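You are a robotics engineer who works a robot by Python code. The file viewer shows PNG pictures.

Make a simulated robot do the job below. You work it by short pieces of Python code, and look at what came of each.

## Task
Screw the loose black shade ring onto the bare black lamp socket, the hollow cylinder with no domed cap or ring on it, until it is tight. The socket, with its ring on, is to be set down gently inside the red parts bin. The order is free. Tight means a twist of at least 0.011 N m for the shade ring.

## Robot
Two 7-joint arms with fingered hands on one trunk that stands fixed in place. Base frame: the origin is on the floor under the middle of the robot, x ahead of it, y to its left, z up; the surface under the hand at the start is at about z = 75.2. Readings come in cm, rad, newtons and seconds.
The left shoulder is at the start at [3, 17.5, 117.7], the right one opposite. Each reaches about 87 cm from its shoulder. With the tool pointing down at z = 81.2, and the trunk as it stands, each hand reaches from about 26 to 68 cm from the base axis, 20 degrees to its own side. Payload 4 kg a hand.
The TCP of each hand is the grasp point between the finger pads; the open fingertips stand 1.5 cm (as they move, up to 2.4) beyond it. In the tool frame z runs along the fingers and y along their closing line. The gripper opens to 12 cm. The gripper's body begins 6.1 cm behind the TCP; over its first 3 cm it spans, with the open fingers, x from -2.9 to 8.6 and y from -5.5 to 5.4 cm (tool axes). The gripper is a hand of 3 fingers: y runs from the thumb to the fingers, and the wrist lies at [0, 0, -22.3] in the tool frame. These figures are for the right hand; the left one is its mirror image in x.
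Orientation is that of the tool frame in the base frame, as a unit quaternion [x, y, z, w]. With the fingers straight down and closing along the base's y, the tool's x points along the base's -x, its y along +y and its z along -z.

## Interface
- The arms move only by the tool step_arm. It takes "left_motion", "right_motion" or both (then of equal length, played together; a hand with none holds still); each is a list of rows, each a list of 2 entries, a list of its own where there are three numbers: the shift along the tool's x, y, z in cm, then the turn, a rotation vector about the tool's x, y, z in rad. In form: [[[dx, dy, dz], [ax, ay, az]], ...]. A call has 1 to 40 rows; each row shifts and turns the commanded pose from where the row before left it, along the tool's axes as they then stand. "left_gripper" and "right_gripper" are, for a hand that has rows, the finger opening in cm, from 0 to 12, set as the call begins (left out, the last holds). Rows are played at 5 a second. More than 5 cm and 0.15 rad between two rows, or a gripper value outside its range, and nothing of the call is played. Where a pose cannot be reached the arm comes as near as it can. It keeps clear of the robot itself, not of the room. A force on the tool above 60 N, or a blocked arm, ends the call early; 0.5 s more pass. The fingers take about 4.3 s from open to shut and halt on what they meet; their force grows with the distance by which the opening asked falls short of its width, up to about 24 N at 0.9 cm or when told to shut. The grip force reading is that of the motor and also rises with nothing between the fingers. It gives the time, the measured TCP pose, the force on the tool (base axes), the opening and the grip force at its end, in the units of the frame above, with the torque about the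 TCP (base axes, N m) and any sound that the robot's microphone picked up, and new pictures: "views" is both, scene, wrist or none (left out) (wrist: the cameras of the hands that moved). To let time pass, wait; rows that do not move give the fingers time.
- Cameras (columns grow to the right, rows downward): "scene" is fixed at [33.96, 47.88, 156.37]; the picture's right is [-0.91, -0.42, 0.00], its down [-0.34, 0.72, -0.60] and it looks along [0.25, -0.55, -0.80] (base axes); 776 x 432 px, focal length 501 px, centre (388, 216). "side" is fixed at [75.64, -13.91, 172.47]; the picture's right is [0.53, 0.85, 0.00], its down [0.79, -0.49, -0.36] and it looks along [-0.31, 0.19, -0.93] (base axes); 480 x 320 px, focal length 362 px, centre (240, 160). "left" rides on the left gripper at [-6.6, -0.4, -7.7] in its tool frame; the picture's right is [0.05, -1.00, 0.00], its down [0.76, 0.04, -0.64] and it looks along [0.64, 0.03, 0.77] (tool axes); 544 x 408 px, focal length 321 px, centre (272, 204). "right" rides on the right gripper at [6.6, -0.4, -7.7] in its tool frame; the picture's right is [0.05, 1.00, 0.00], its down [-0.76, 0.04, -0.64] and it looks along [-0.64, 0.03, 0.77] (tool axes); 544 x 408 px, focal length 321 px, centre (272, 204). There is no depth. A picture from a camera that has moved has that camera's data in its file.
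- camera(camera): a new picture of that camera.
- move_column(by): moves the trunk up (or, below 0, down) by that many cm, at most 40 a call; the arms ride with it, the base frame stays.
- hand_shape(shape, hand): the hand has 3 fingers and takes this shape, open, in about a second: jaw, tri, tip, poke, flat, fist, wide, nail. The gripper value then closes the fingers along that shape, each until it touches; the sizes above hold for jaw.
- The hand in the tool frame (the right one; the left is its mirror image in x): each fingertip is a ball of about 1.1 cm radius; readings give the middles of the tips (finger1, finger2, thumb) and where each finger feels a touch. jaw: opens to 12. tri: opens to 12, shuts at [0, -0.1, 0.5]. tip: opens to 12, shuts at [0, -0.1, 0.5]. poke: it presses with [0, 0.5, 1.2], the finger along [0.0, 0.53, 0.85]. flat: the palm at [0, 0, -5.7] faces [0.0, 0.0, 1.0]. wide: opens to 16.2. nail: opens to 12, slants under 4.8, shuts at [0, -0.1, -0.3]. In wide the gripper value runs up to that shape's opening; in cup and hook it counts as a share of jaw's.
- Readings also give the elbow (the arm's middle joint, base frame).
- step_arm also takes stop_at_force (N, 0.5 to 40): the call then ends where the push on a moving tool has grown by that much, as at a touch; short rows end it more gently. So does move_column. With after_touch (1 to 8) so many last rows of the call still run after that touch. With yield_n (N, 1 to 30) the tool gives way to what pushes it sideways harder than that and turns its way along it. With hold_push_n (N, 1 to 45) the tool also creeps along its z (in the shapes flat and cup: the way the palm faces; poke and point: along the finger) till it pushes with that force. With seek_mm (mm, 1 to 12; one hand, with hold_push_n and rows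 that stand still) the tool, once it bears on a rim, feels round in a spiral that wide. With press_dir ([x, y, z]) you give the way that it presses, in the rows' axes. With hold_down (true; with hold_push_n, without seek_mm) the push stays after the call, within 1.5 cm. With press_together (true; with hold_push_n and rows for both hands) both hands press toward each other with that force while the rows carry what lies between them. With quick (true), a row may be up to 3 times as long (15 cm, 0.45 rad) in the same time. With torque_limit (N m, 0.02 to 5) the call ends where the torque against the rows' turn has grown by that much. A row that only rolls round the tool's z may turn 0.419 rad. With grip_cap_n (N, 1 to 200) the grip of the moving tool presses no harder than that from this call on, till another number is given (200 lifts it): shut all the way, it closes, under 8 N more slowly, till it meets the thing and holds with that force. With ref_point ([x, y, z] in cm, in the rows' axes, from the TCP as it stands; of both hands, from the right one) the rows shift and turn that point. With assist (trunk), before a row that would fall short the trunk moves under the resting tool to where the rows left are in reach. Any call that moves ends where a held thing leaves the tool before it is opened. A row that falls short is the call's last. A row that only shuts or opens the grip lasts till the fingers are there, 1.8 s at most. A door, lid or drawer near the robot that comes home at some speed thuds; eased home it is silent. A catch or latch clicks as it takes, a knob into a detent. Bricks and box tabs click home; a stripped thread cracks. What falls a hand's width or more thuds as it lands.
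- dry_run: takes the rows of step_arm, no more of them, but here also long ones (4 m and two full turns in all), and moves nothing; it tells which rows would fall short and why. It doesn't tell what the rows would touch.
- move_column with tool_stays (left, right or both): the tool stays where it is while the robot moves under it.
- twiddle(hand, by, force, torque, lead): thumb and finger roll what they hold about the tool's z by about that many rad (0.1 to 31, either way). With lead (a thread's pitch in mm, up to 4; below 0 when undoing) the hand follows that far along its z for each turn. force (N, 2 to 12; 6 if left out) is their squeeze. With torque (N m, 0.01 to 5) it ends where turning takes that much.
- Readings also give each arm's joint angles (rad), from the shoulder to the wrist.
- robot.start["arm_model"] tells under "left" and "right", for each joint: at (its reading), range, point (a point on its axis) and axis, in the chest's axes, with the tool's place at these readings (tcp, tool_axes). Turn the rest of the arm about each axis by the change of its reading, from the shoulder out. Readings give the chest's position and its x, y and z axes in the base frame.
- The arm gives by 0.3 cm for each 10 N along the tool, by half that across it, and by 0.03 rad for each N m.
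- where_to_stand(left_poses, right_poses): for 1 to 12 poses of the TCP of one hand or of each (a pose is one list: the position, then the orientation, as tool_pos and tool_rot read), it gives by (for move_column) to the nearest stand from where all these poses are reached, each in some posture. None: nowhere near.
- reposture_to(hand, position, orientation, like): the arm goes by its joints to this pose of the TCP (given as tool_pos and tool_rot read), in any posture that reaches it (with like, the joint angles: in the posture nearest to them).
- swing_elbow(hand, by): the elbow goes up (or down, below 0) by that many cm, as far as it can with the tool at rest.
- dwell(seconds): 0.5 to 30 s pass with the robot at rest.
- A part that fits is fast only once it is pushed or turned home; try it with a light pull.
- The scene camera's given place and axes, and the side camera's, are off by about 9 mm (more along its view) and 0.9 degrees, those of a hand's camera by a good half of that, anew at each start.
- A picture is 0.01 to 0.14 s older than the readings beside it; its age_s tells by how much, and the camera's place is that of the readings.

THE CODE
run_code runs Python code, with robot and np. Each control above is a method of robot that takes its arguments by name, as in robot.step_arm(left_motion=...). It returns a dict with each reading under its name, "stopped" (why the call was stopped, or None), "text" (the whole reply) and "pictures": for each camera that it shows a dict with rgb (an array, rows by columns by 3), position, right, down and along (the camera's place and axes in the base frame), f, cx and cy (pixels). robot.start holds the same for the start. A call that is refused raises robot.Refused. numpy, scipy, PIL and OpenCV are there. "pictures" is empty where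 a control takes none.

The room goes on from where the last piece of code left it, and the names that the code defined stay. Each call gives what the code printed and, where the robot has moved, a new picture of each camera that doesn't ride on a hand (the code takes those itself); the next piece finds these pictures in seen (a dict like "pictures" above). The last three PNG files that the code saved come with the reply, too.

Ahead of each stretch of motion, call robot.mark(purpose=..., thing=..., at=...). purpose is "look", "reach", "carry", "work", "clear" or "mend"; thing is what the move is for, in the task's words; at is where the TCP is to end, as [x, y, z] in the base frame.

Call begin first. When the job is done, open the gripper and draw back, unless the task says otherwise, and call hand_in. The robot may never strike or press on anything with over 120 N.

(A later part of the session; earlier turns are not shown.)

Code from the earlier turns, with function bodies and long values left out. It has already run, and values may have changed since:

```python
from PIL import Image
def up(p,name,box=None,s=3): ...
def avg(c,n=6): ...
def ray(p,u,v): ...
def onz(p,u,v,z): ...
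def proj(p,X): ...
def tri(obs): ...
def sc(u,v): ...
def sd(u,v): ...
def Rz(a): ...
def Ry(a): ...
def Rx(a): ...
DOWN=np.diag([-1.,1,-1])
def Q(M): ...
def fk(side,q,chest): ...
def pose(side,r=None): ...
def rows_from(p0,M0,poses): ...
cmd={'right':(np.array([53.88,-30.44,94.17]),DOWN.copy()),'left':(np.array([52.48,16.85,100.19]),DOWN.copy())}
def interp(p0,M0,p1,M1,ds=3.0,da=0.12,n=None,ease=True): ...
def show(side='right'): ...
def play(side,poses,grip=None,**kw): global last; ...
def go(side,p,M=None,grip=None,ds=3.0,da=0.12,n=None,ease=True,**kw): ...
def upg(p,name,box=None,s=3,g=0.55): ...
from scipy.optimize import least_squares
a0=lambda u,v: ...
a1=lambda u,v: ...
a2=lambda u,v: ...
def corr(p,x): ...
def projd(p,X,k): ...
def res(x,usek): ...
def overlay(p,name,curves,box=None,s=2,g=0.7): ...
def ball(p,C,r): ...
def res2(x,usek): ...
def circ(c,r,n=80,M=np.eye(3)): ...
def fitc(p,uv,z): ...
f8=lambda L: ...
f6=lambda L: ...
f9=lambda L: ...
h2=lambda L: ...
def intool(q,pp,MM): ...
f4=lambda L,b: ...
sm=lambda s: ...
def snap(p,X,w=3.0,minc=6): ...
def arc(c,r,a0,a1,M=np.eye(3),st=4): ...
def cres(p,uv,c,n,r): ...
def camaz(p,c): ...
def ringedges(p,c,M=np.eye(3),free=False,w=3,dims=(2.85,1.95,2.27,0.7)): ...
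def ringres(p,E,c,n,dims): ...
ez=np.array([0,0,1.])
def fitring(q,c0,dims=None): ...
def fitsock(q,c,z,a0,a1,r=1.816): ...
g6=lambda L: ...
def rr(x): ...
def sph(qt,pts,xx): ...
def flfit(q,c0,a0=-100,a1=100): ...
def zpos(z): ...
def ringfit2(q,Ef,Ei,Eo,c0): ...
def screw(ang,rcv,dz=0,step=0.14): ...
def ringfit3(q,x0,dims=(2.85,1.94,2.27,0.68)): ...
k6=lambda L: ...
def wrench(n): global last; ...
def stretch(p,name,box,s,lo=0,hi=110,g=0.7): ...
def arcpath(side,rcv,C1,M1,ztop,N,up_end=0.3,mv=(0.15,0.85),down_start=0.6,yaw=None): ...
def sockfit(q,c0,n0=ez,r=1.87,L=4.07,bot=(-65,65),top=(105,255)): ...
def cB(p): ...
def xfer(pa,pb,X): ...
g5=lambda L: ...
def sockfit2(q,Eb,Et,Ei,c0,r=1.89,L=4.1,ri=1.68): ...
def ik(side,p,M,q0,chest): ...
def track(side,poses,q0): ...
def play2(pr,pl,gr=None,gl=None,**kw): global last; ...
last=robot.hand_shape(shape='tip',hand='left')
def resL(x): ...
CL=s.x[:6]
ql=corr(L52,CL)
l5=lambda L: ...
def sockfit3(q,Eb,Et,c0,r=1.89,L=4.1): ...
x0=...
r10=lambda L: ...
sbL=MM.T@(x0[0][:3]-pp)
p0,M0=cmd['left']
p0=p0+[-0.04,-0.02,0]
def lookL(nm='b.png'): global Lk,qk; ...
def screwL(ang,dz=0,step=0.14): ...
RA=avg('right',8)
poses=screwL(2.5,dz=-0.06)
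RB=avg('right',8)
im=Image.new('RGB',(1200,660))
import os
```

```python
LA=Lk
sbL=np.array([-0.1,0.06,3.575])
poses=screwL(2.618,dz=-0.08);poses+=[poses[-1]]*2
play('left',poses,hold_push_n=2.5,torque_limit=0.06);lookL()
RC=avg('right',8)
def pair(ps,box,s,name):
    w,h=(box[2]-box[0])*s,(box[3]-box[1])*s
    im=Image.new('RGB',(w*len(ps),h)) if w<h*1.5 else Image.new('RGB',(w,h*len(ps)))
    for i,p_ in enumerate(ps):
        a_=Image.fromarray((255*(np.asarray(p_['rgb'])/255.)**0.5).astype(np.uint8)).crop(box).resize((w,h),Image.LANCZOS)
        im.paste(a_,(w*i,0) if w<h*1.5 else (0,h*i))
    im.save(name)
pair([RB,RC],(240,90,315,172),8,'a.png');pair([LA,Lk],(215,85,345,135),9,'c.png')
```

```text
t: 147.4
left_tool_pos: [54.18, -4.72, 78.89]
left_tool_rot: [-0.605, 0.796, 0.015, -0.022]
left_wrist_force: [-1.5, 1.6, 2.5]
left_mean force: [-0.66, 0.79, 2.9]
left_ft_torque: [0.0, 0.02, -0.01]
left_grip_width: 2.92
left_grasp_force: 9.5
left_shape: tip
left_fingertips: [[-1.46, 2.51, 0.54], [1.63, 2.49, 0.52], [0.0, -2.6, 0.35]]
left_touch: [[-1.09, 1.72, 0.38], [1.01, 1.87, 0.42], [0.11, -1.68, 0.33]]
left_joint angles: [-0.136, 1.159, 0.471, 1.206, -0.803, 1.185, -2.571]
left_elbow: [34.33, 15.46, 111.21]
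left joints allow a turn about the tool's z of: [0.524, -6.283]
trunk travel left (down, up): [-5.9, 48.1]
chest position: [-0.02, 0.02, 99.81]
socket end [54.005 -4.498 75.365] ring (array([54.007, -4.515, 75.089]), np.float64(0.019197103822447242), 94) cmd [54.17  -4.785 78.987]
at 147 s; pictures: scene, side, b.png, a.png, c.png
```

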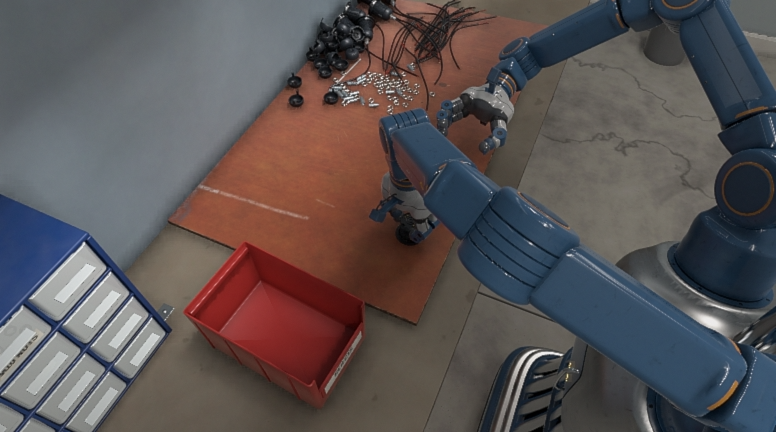

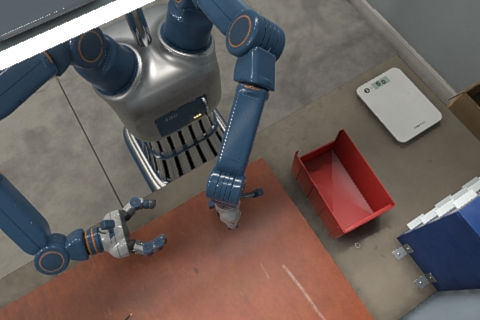

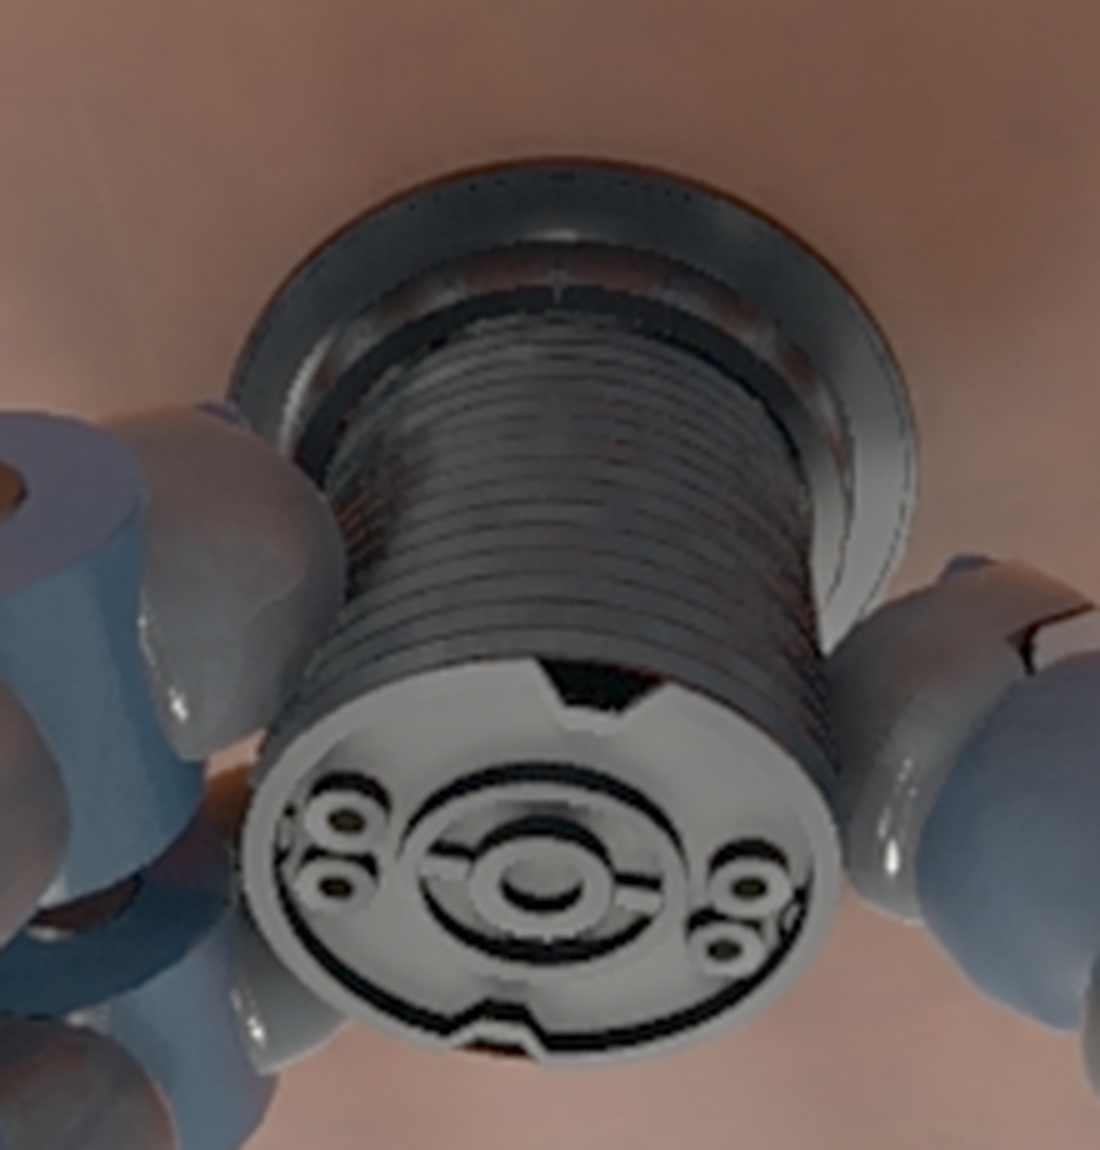

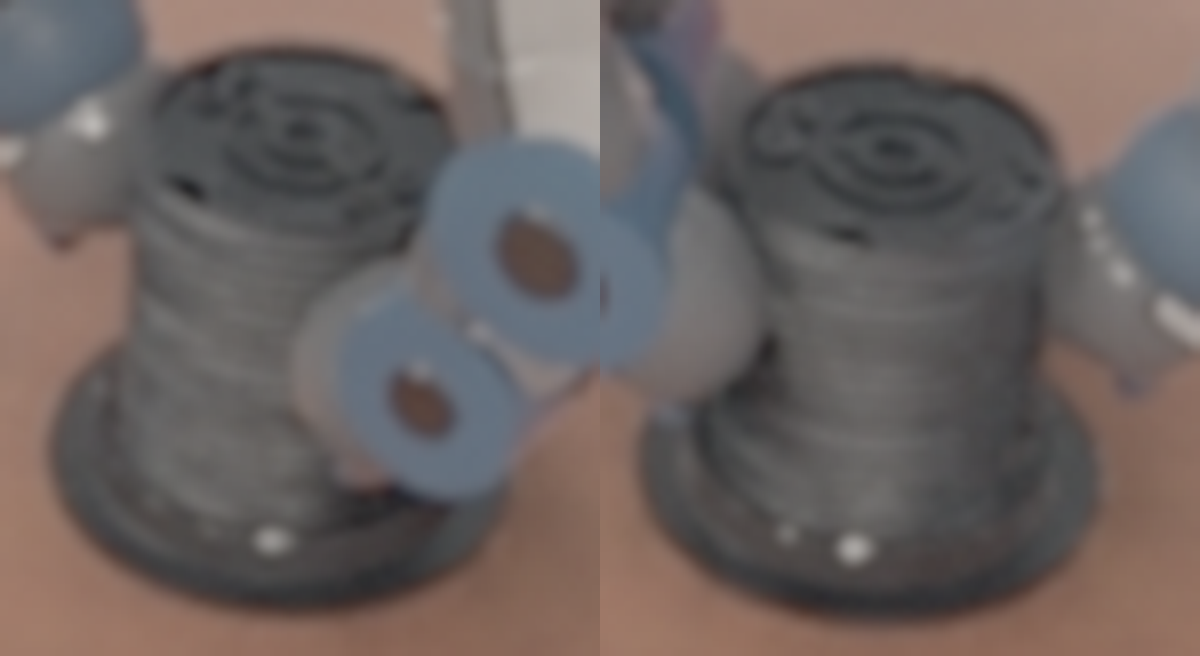

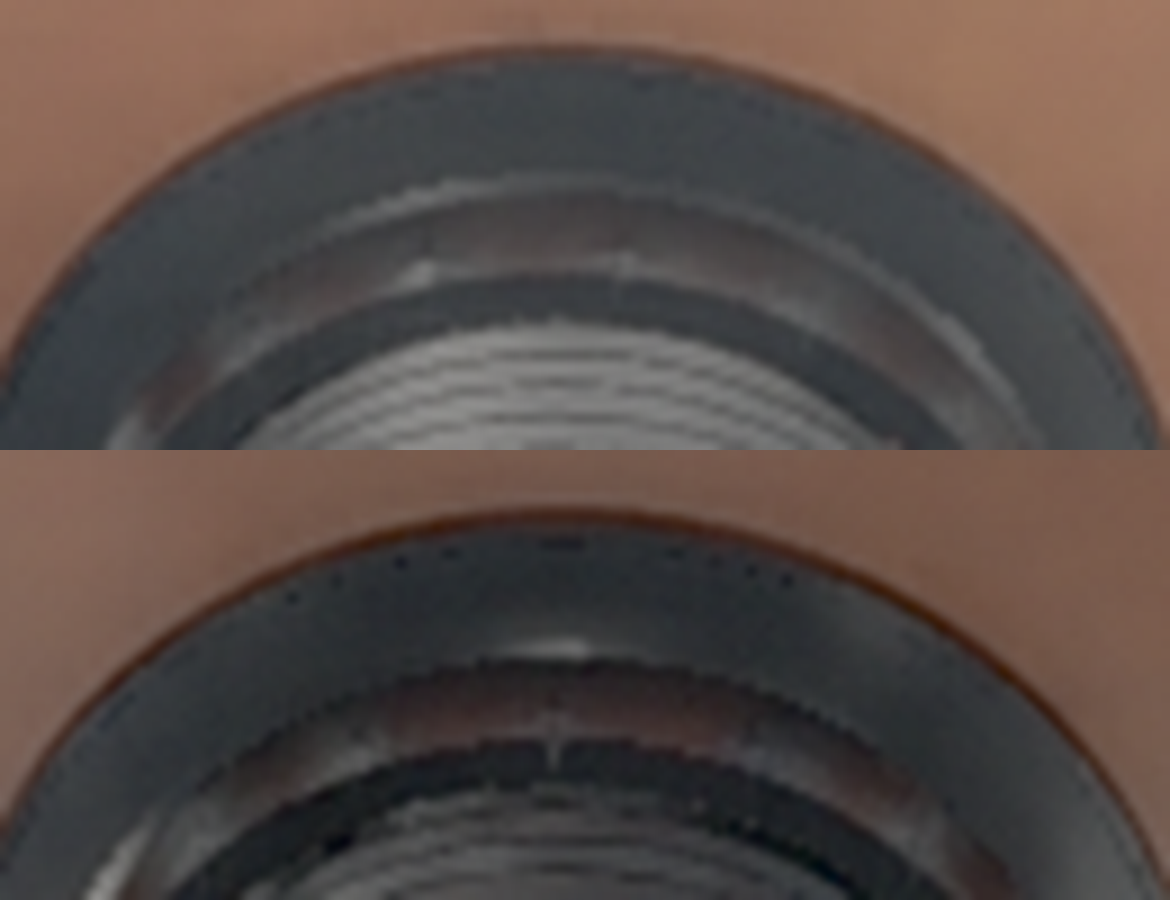

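```python
p0,M0=cmd['left'];print(p0+M0@sbL)
yaw0=np.radians(48)-0.7-2.5-2.618
SC=np.array([54.0,-4.55]);gc=np.array([-0.02,0.18,0.45])
def vpose(yaw,z): 
    M=Rz(yaw)@DOWN;p=np.r_[SC,0]-M@gc;p[2]=z;return p,M
def rewind(yaw_from,yaw_to,z):
    pe,_=vpose(yaw_to,z);n=int(np.ceil((yaw_to-yaw_from)/0.40))
    poses=[cmd['left'],cmd['left'],(pe,Rz(yaw_from)@DOWN)]+[(pe,Rz(yaw_from+(yaw_to-yaw_from)*i/n)@DOWN) for i in range(1,n+1)]
    rows=rows_from(*cmd['left'],poses)
    for r_ in rows[3:]: r_[0]=[0,0,0];r_[1][0]=r_[1][1]=0
    global last
    last=robot.step_arm(left_motion=rows,left_gripper=5.0);cmd['left']=poses[-1];show('left')
yaw1=np.radians(60)
robot.mark(purpose="work",thing="black lamp socket",at=list(vpose(yaw1,78.95)[0]))
rewind(yaw0,yaw1,79.0)
lookL()
```

```text
[53.963 -4.681 75.417]
t: 152.7
left_tool_pos: [54.22, -4.68, 78.86]
left_tool_rot: [-0.501, 0.866, 0.0, -0.002]
left_wrist_force: [0.8, -1.0, -0.2]
left_ft_torque: [0.03, -0.05, 0.0]
left_grip_width: 4.99
left_grasp_force: 0.0
left_shape: tip
left_fingertips: [[-1.44, 3.62, 0.46], [1.52, 3.62, 0.43], [0.02, -3.73, 0.28]]
left_joint angles: [-0.822, 1.243, -0.805, 1.272, 0.524, 1.005, 2.716]
left_elbow: [26.81, 0.01, 115.12]
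left joints allow a turn about the tool's z of: [6.283, -0.524]
trunk travel left (down, up): [-5.9, 48.1]
chest position: [0.0, 0.02, 99.81]
socket end [54.015 -4.636 75.255] ring (array([53.82 , -4.67 , 75.106]), np.float64(0.016975192946174084), 111) cmd [54.146 -4.657 79.   ]
at 153 s; pictures: scene, side, b.png
```

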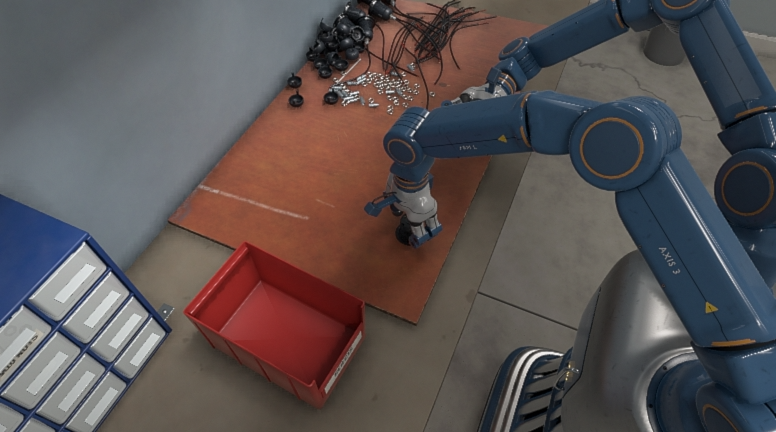

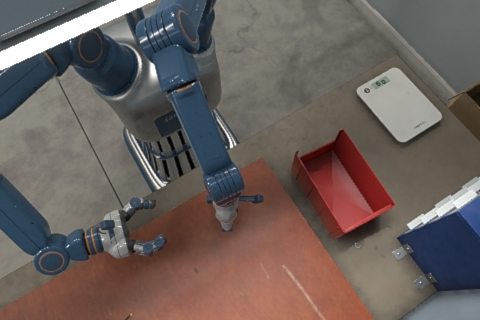

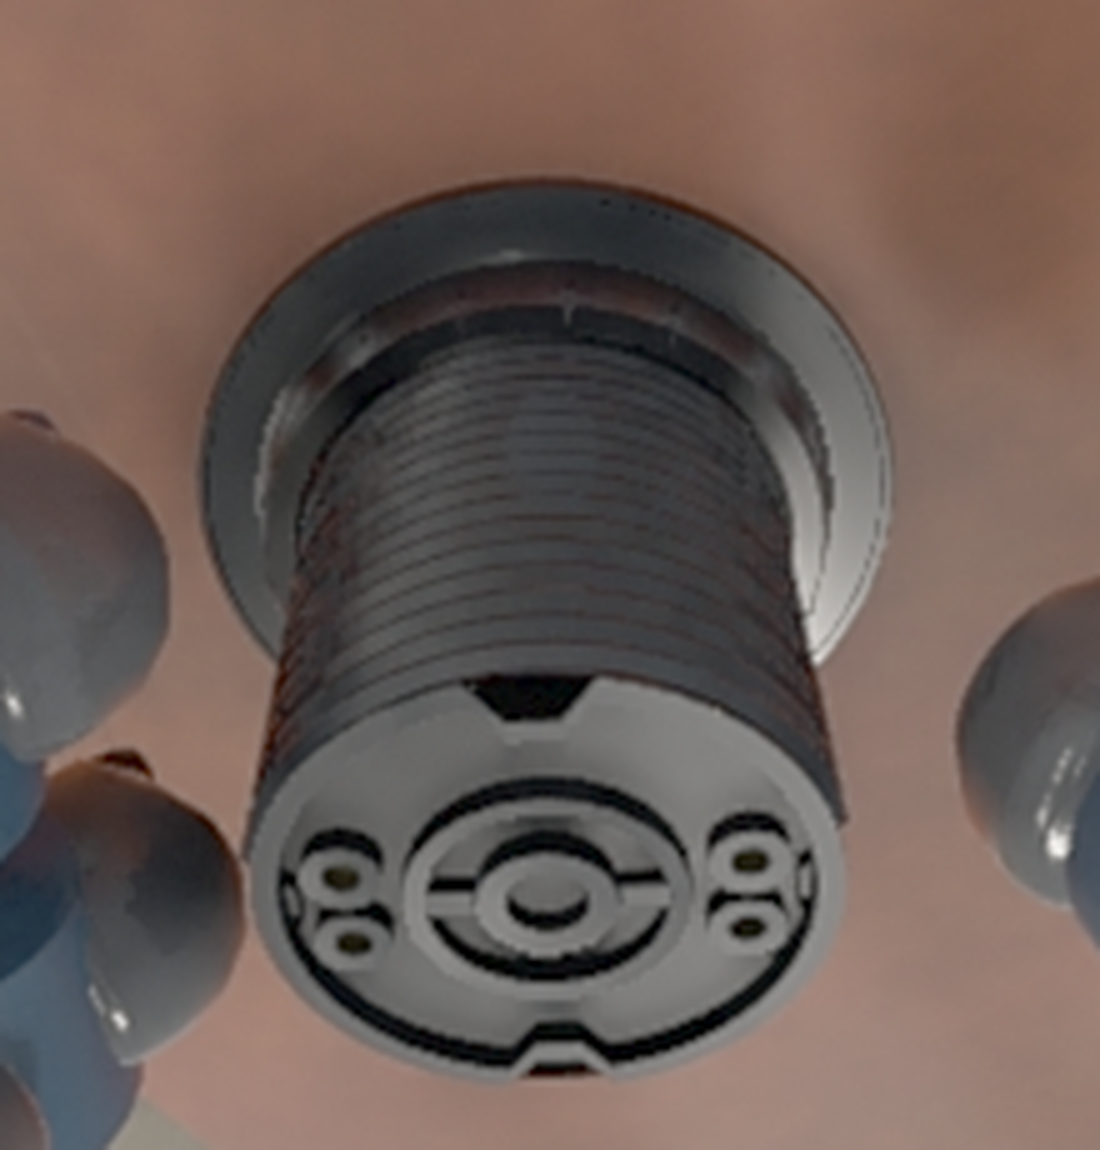

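```python
def topfit(q,c0):
    # centre and height of the closed end from its outline
    c=np.array(c0,float)
    for it in range(3):
        A=camaz(q,c);E=np.vstack([snap(q,arc(c,1.87,A+a0,A+a1,st=2),4 if it==0 else 2) for a0,a1 in [(100,160),(200,260),(-70,-20),(20,70)]])
        s=least_squares(lambda x:cres(q,E,x,ez,1.87),c,loss='cauchy',f_scale=0.02);c=s.x
    return c,len(E)
print(topfit(qk,onz(qk,165+546/5,60+905/5,79.35)))
p0,M0=cmd['left'];p1=p0+M0@[0.12,0,0]
play('left',[(p1,M0)]*4,grip=2.0,grip_cap_n=10)
def roll(ang,step=0.22,pitch=0.2,**kw):
    global last
    n=int(np.ceil(ang/step));rows=[[[0,0,pitch*ang/n/6.283],[0,0,ang/n]]]*n+[[[0,0,0],[0,0,0]]]*2
    last=robot.step_arm(left_motion=rows,ref_point=[float(gc[0]),float(gc[1]),0.0],**kw);show('left')
    p0,M0=cmd['left'];M=M0@Rz(ang);g=gc*[1,1,0];cmd['left']=(p0+M0@g-M@g,M)
LA=avg('left',2)
roll(np.radians(170),hold_push_n=2.5,torque_limit=0.06);lookL()
RD=avg('right',8);pair([RC,RD],(240,90,315,172),8,'a.png');pair([LA,Lk],(215,85,345,135),9,'c.png')
```

```text
(array([53.702, -4.819, 79.384]), 112)
t: 153.7
left_tool_pos: [53.88, -4.69, 78.8]
left_tool_rot: [-0.499, 0.867, 0.001, -0.002]
left_wrist_force: [0.0, 0.0, -0.9]
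left_mean force: [-0.02, -0.07, 0.17]
left_ft_torque: [-0.03, 0.04, -0.01]
left_grip_width: 3.03
left_grasp_force: 9.7
left_shape: tip
left_fingertips: [[-1.53, 2.5, 0.38], [1.51, 2.45, 0.48], [-0.05, -2.61, 0.27]]
left_touch: [[-1.03, 1.79, 0.51], [1.06, 1.82, 0.4], [-0.05, -1.7, 0.31]]
left_joint angles: [-0.826, 1.239, -0.801, 1.283, 0.522, 1.0, 2.71]
left_elbow: [26.7, -0.1, 115.37]
left joints allow a turn about the tool's z of: [6.283, -0.524]
trunk travel left (down, up): [-5.9, 48.1]
chest position: [0.01, 0.01, 99.81]
t: 157.2
left_tool_pos: [53.77, -4.57, 78.56]
left_tool_rot: [0.822, 0.57, 0.0, 0.0]
left_wrist_force: [0.3, 0.1, 1.3]
left_mean force: [-0.06, -0.46, 2.06]
left_ft_torque: [0.02, -0.03, -0.01]
left_grip_width: 3.04
left_grasp_force: 10.2
left_shape: tip
left_fingertips: [[-1.45, 2.39, 0.43], [1.42, 2.44, 0.39], [-0.05, -2.61, 0.27]]
left_touch: [[-0.99, 1.84, 0.47], [1.05, 1.78, 0.55], [0.06, -1.7, 0.3]]
left_joint angles: [-0.478, 1.072, -0.143, 1.304, -0.244, 0.927, 0.204]
left_elbow: [30.61, 9.11, 116.3]
left joints allow a turn about the tool's z of: [3.665, -3.491]
trunk travel left (down, up): [-5.9, 48.1]
chest position: [0.0, 0.01, 99.81]
socket end [53.611 -4.45  74.896] ring (array([53.768, -4.439, 75.148]), np.float64(0.008328183414942755), 87) cmd [53.778 -4.574 79.   ]
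at 157 s; pictures: scene, side, b.png, a.png, c.png
```

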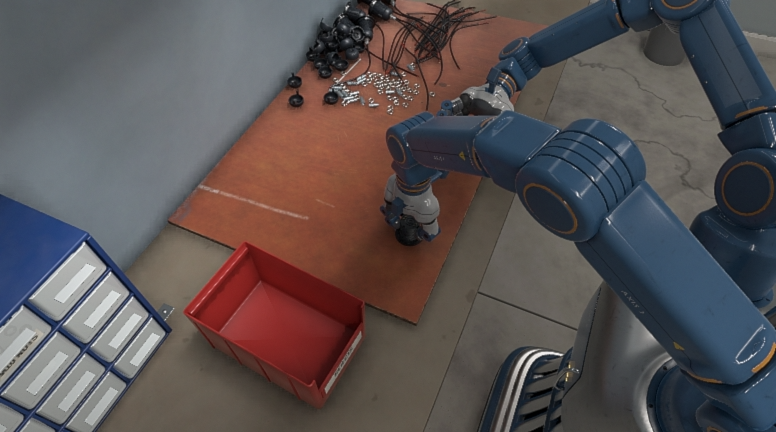

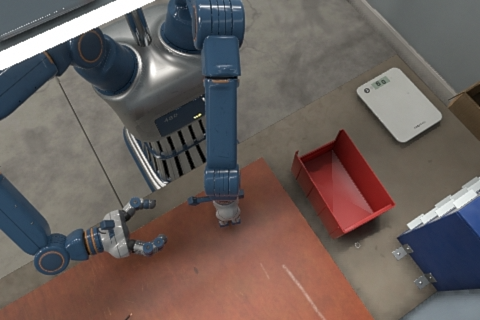

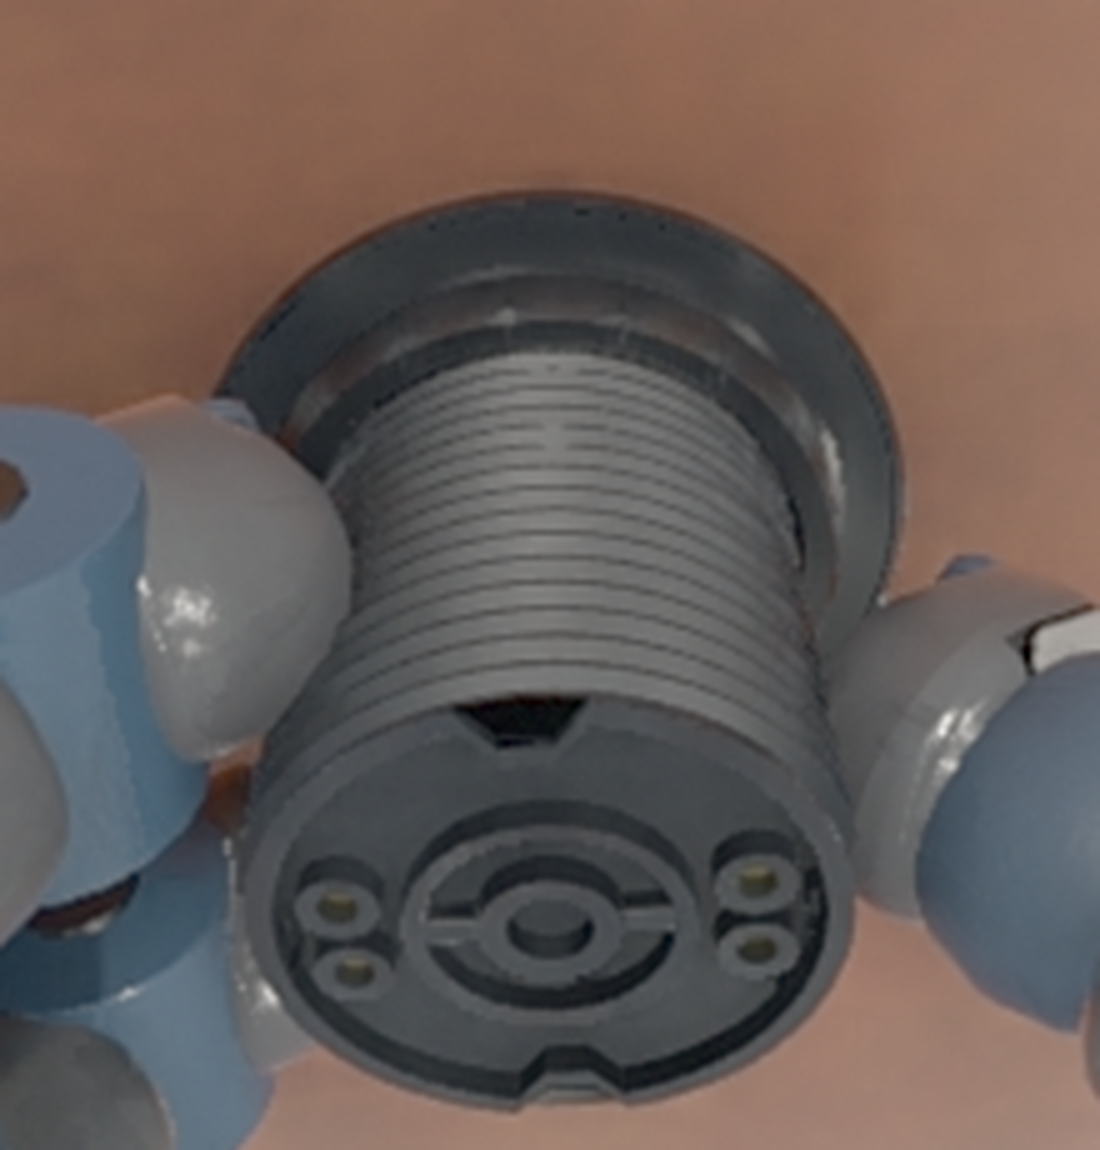

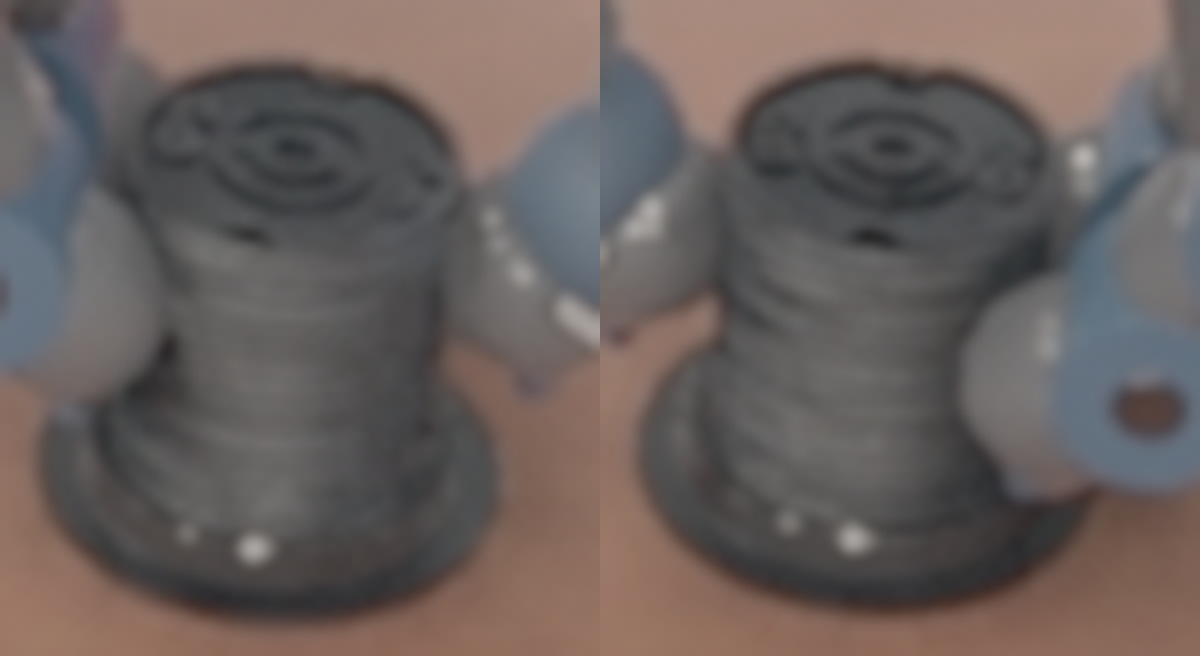

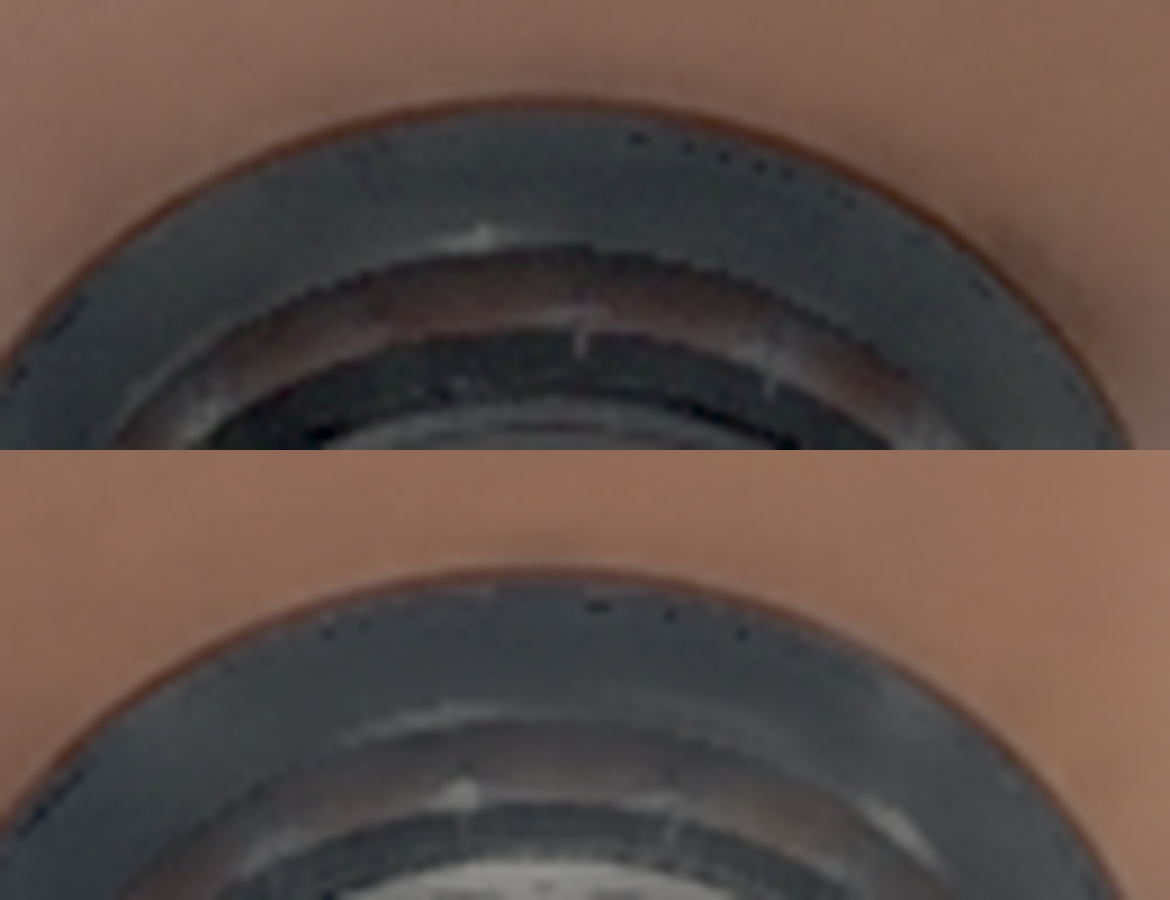

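```python
LA=Lk
roll(np.radians(170),hold_push_n=2.5,torque_limit=0.06);lookL()
RE=avg('right',8);pair([RD,RE],(240,90,315,172),8,'a.png');pair([LA,Lk],(215,90,345,140),9,'c.png')
```

```text
t: 160.6
left_tool_pos: [53.9, -4.69, 78.51]
left_tool_rot: [-0.64, 0.768, 0.001, -0.001]
left_wrist_force: [-0.9, -0.3, 4.7]
left_mean force: [0.62, 0.43, 2.88]
left_ft_torque: [-0.01, 0.05, -0.01]
left_grip_width: 3.03
left_grasp_force: 10.2
left_shape: tip
left_fingertips: [[-1.45, 2.39, 0.43], [1.42, 2.44, 0.39], [-0.05, -2.61, 0.27]]
left_touch: [[-1.02, 1.72, 0.49], [1.07, 1.87, 0.48], [-0.02, -1.69, 0.4]]
left_joint angles: [-0.14, 1.131, 0.449, 1.283, -0.84, 1.103, -2.433]
left_elbow: [34.14, 15.94, 112.33]
left joints allow a turn about the tool's z of: [0.698, -6.283]
trunk travel left (down, up): [-5.9, 48.1]
chest position: [-0.01, 0.02, 99.81]
socket end [53.929 -4.548 74.74 ] ring (array([53.782, -4.615, 75.049]), np.float64(0.011724880150977416), 83) cmd [54.114 -4.705 79.   ]
at 161 s; pictures: scene, side, b.png, a.png, c.png
```

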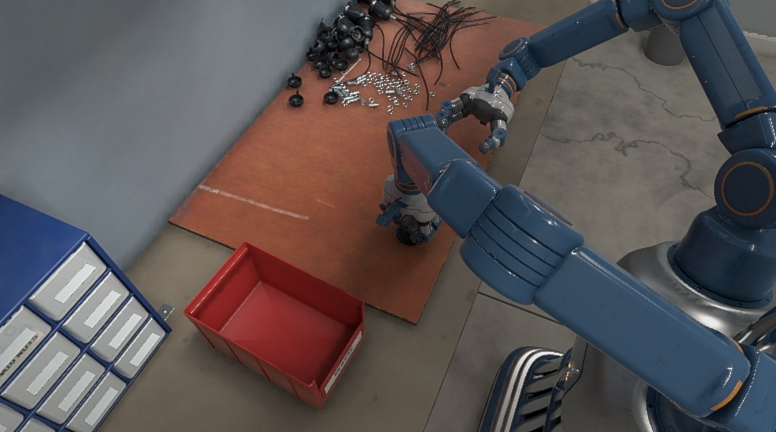

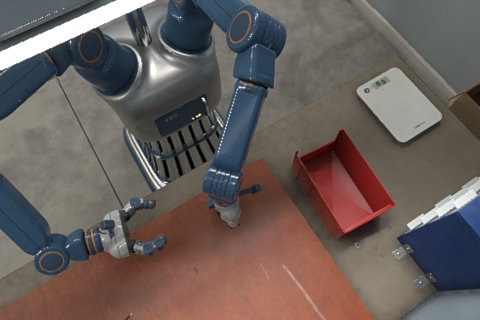

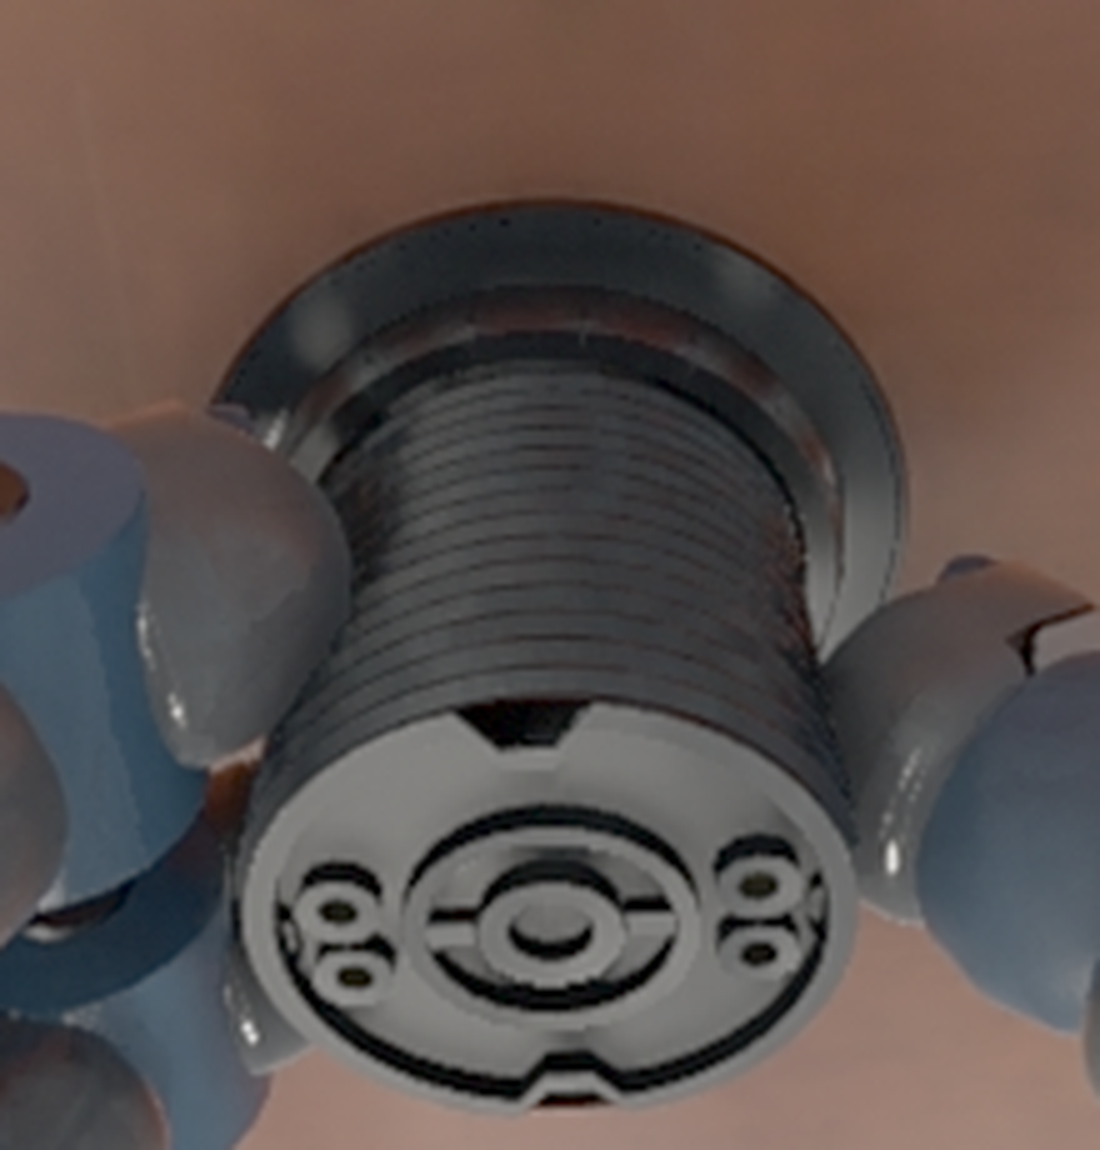

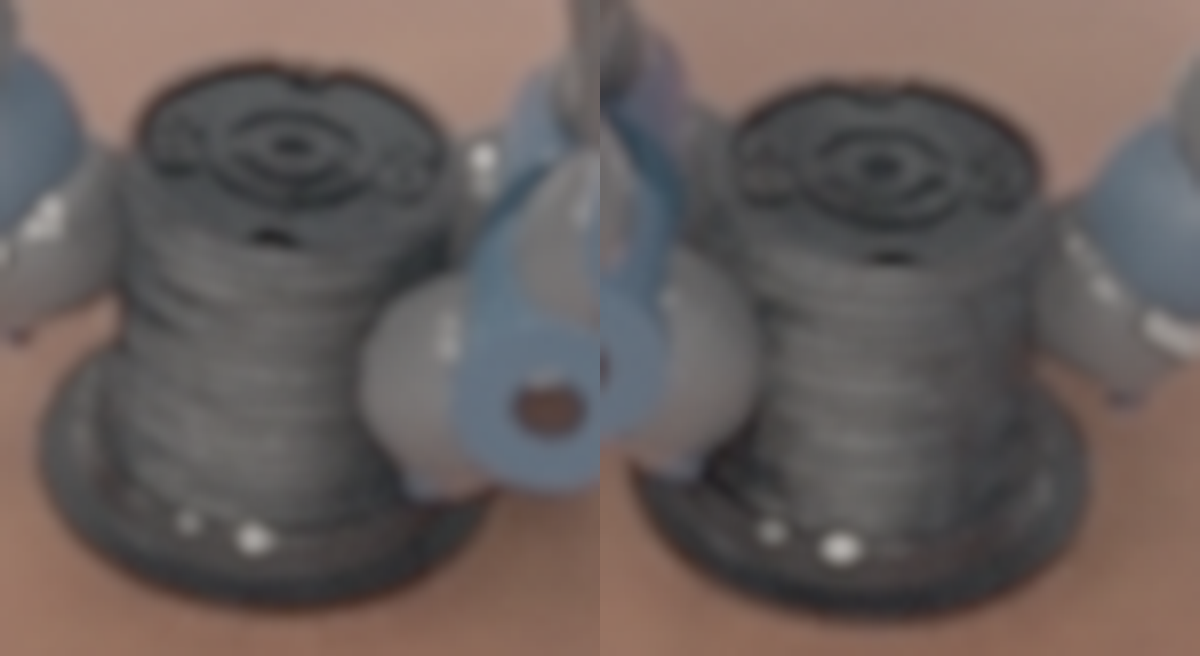

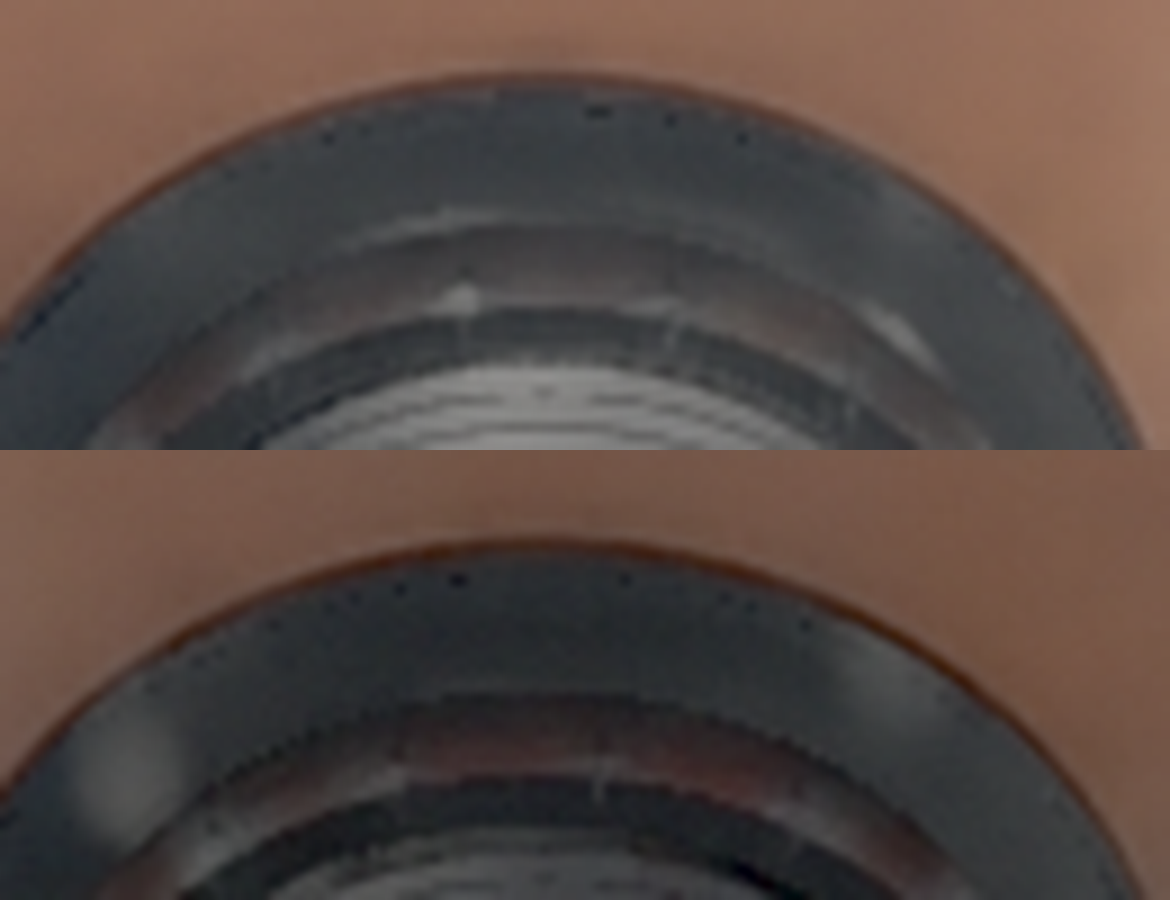

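```python
p0,M0=cmd['left'];p0=p0.copy();p0[2]=78.55;cmd['left']=(p0,M0)
robot.mark(purpose="reach",thing="black lamp socket",at=list(p0+[0,0,0.6]))
play('left',[(p0+[0,0,0.08],M0),(p0+[0,0,0.1],M0),(p0+[0,0,0.35],M0),(p0+[0,0,0.6],M0)],grip=4.0)
p1=cmd['left'][0]
play('left',[(p1,M0)]*4,grip=2.0,grip_cap_n=10)
robot.mark(purpose="carry",thing="black lamp socket with its ring",at=[48,-4,99])
go('left',p1+[0,0,2.0],M0,n=4)
Lk=avg('left',2);upg(Lk,'b.png',(165,60,385,290),5);RF=avg('right',2);upg(RF,'a.png',(220,60,340,180),7)
```

```text
t: 162.6
left_tool_pos: [54.13, -4.65, 78.92]
left_tool_rot: [-0.643, 0.766, -0.001, 0.0]
left_wrist_force: [0.1, 0.1, 0.1]
left_ft_torque: [0.02, -0.01, -0.02]
left_grip_width: 4.01
left_grasp_force: 0.1
left_shape: tip
left_fingertips: [[-1.53, 3.0, 0.33], [1.53, 3.03, 0.46], [0.05, -3.12, 0.27]]
left_joint angles: [-0.141, 1.122, 0.45, 1.283, -0.834, 1.112, -2.431]
left_elbow: [33.9, 15.75, 112.38]
left joints allow a turn about the tool's z of: [0.698, -6.283]
trunk travel left (down, up): [-5.9, 48.1]
chest position: [0.0, 0.01, 99.81]
t: 164.3
left_tool_pos: [54.13, -4.66, 78.89]
left_tool_rot: [-0.642, 0.767, 0.0, 0.0]
left_wrist_force: [-0.6, -0.5, 1.7]
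left_mean force: [0.19, -0.14, 0.24]
left_ft_torque: [0.02, 0.0, -0.01]
left_grip_width: 3.03
left_grasp_force: 7.2
left_shape: tip
left_fingertips: [[-1.5, 2.48, 0.49], [1.49, 2.65, 0.52], [0.02, -2.54, 0.31]]
left_touch: [[-1.01, 1.81, 0.51], [0.96, 1.89, 0.4], [0.0, -1.6, 0.28]]
left_joint angles: [-0.141, 1.122, 0.45, 1.283, -0.834, 1.112, -2.431]
left_elbow: [33.9, 15.75, 112.38]
left joints allow a turn about the tool's z of: [0.698, -6.283]
trunk travel left (down, up): [-5.9, 48.1]
chest position: [0.01, 0.01, 99.81]
t: 165.6
left_tool_pos: [54.02, -4.77, 81.01]
left_tool_rot: [-0.642, 0.767, 0.0, 0.0]
left_wrist_force: [0.8, 0.3, -0.1]
left_ft_torque: [-0.01, 0.02, -0.04]
left_grip_width: 2.94
left_grasp_force: 6.5
left_shape: tip
left_fingertips: [[-1.5, 2.48, 0.49], [1.49, 2.65, 0.52], [0.02, -2.54, 0.31]]
left_touch: [[-1.01, 1.85, 0.53], [0.98, 1.82, 0.58], [-0.02, -1.56, 0.33]]
left_joint angles: [-0.148, 1.089, 0.464, 1.281, -0.817, 1.145, -2.438]
left_elbow: [33.5, 15.84, 113.59]
left joints allow a turn about the tool's z of: [0.698, -6.283]
trunk travel left (down, up): [-5.9, 48.1]
chest position: [0.01, 0.01, 99.81]
at 166 s; pictures: scene, side, b.png, a.png
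```

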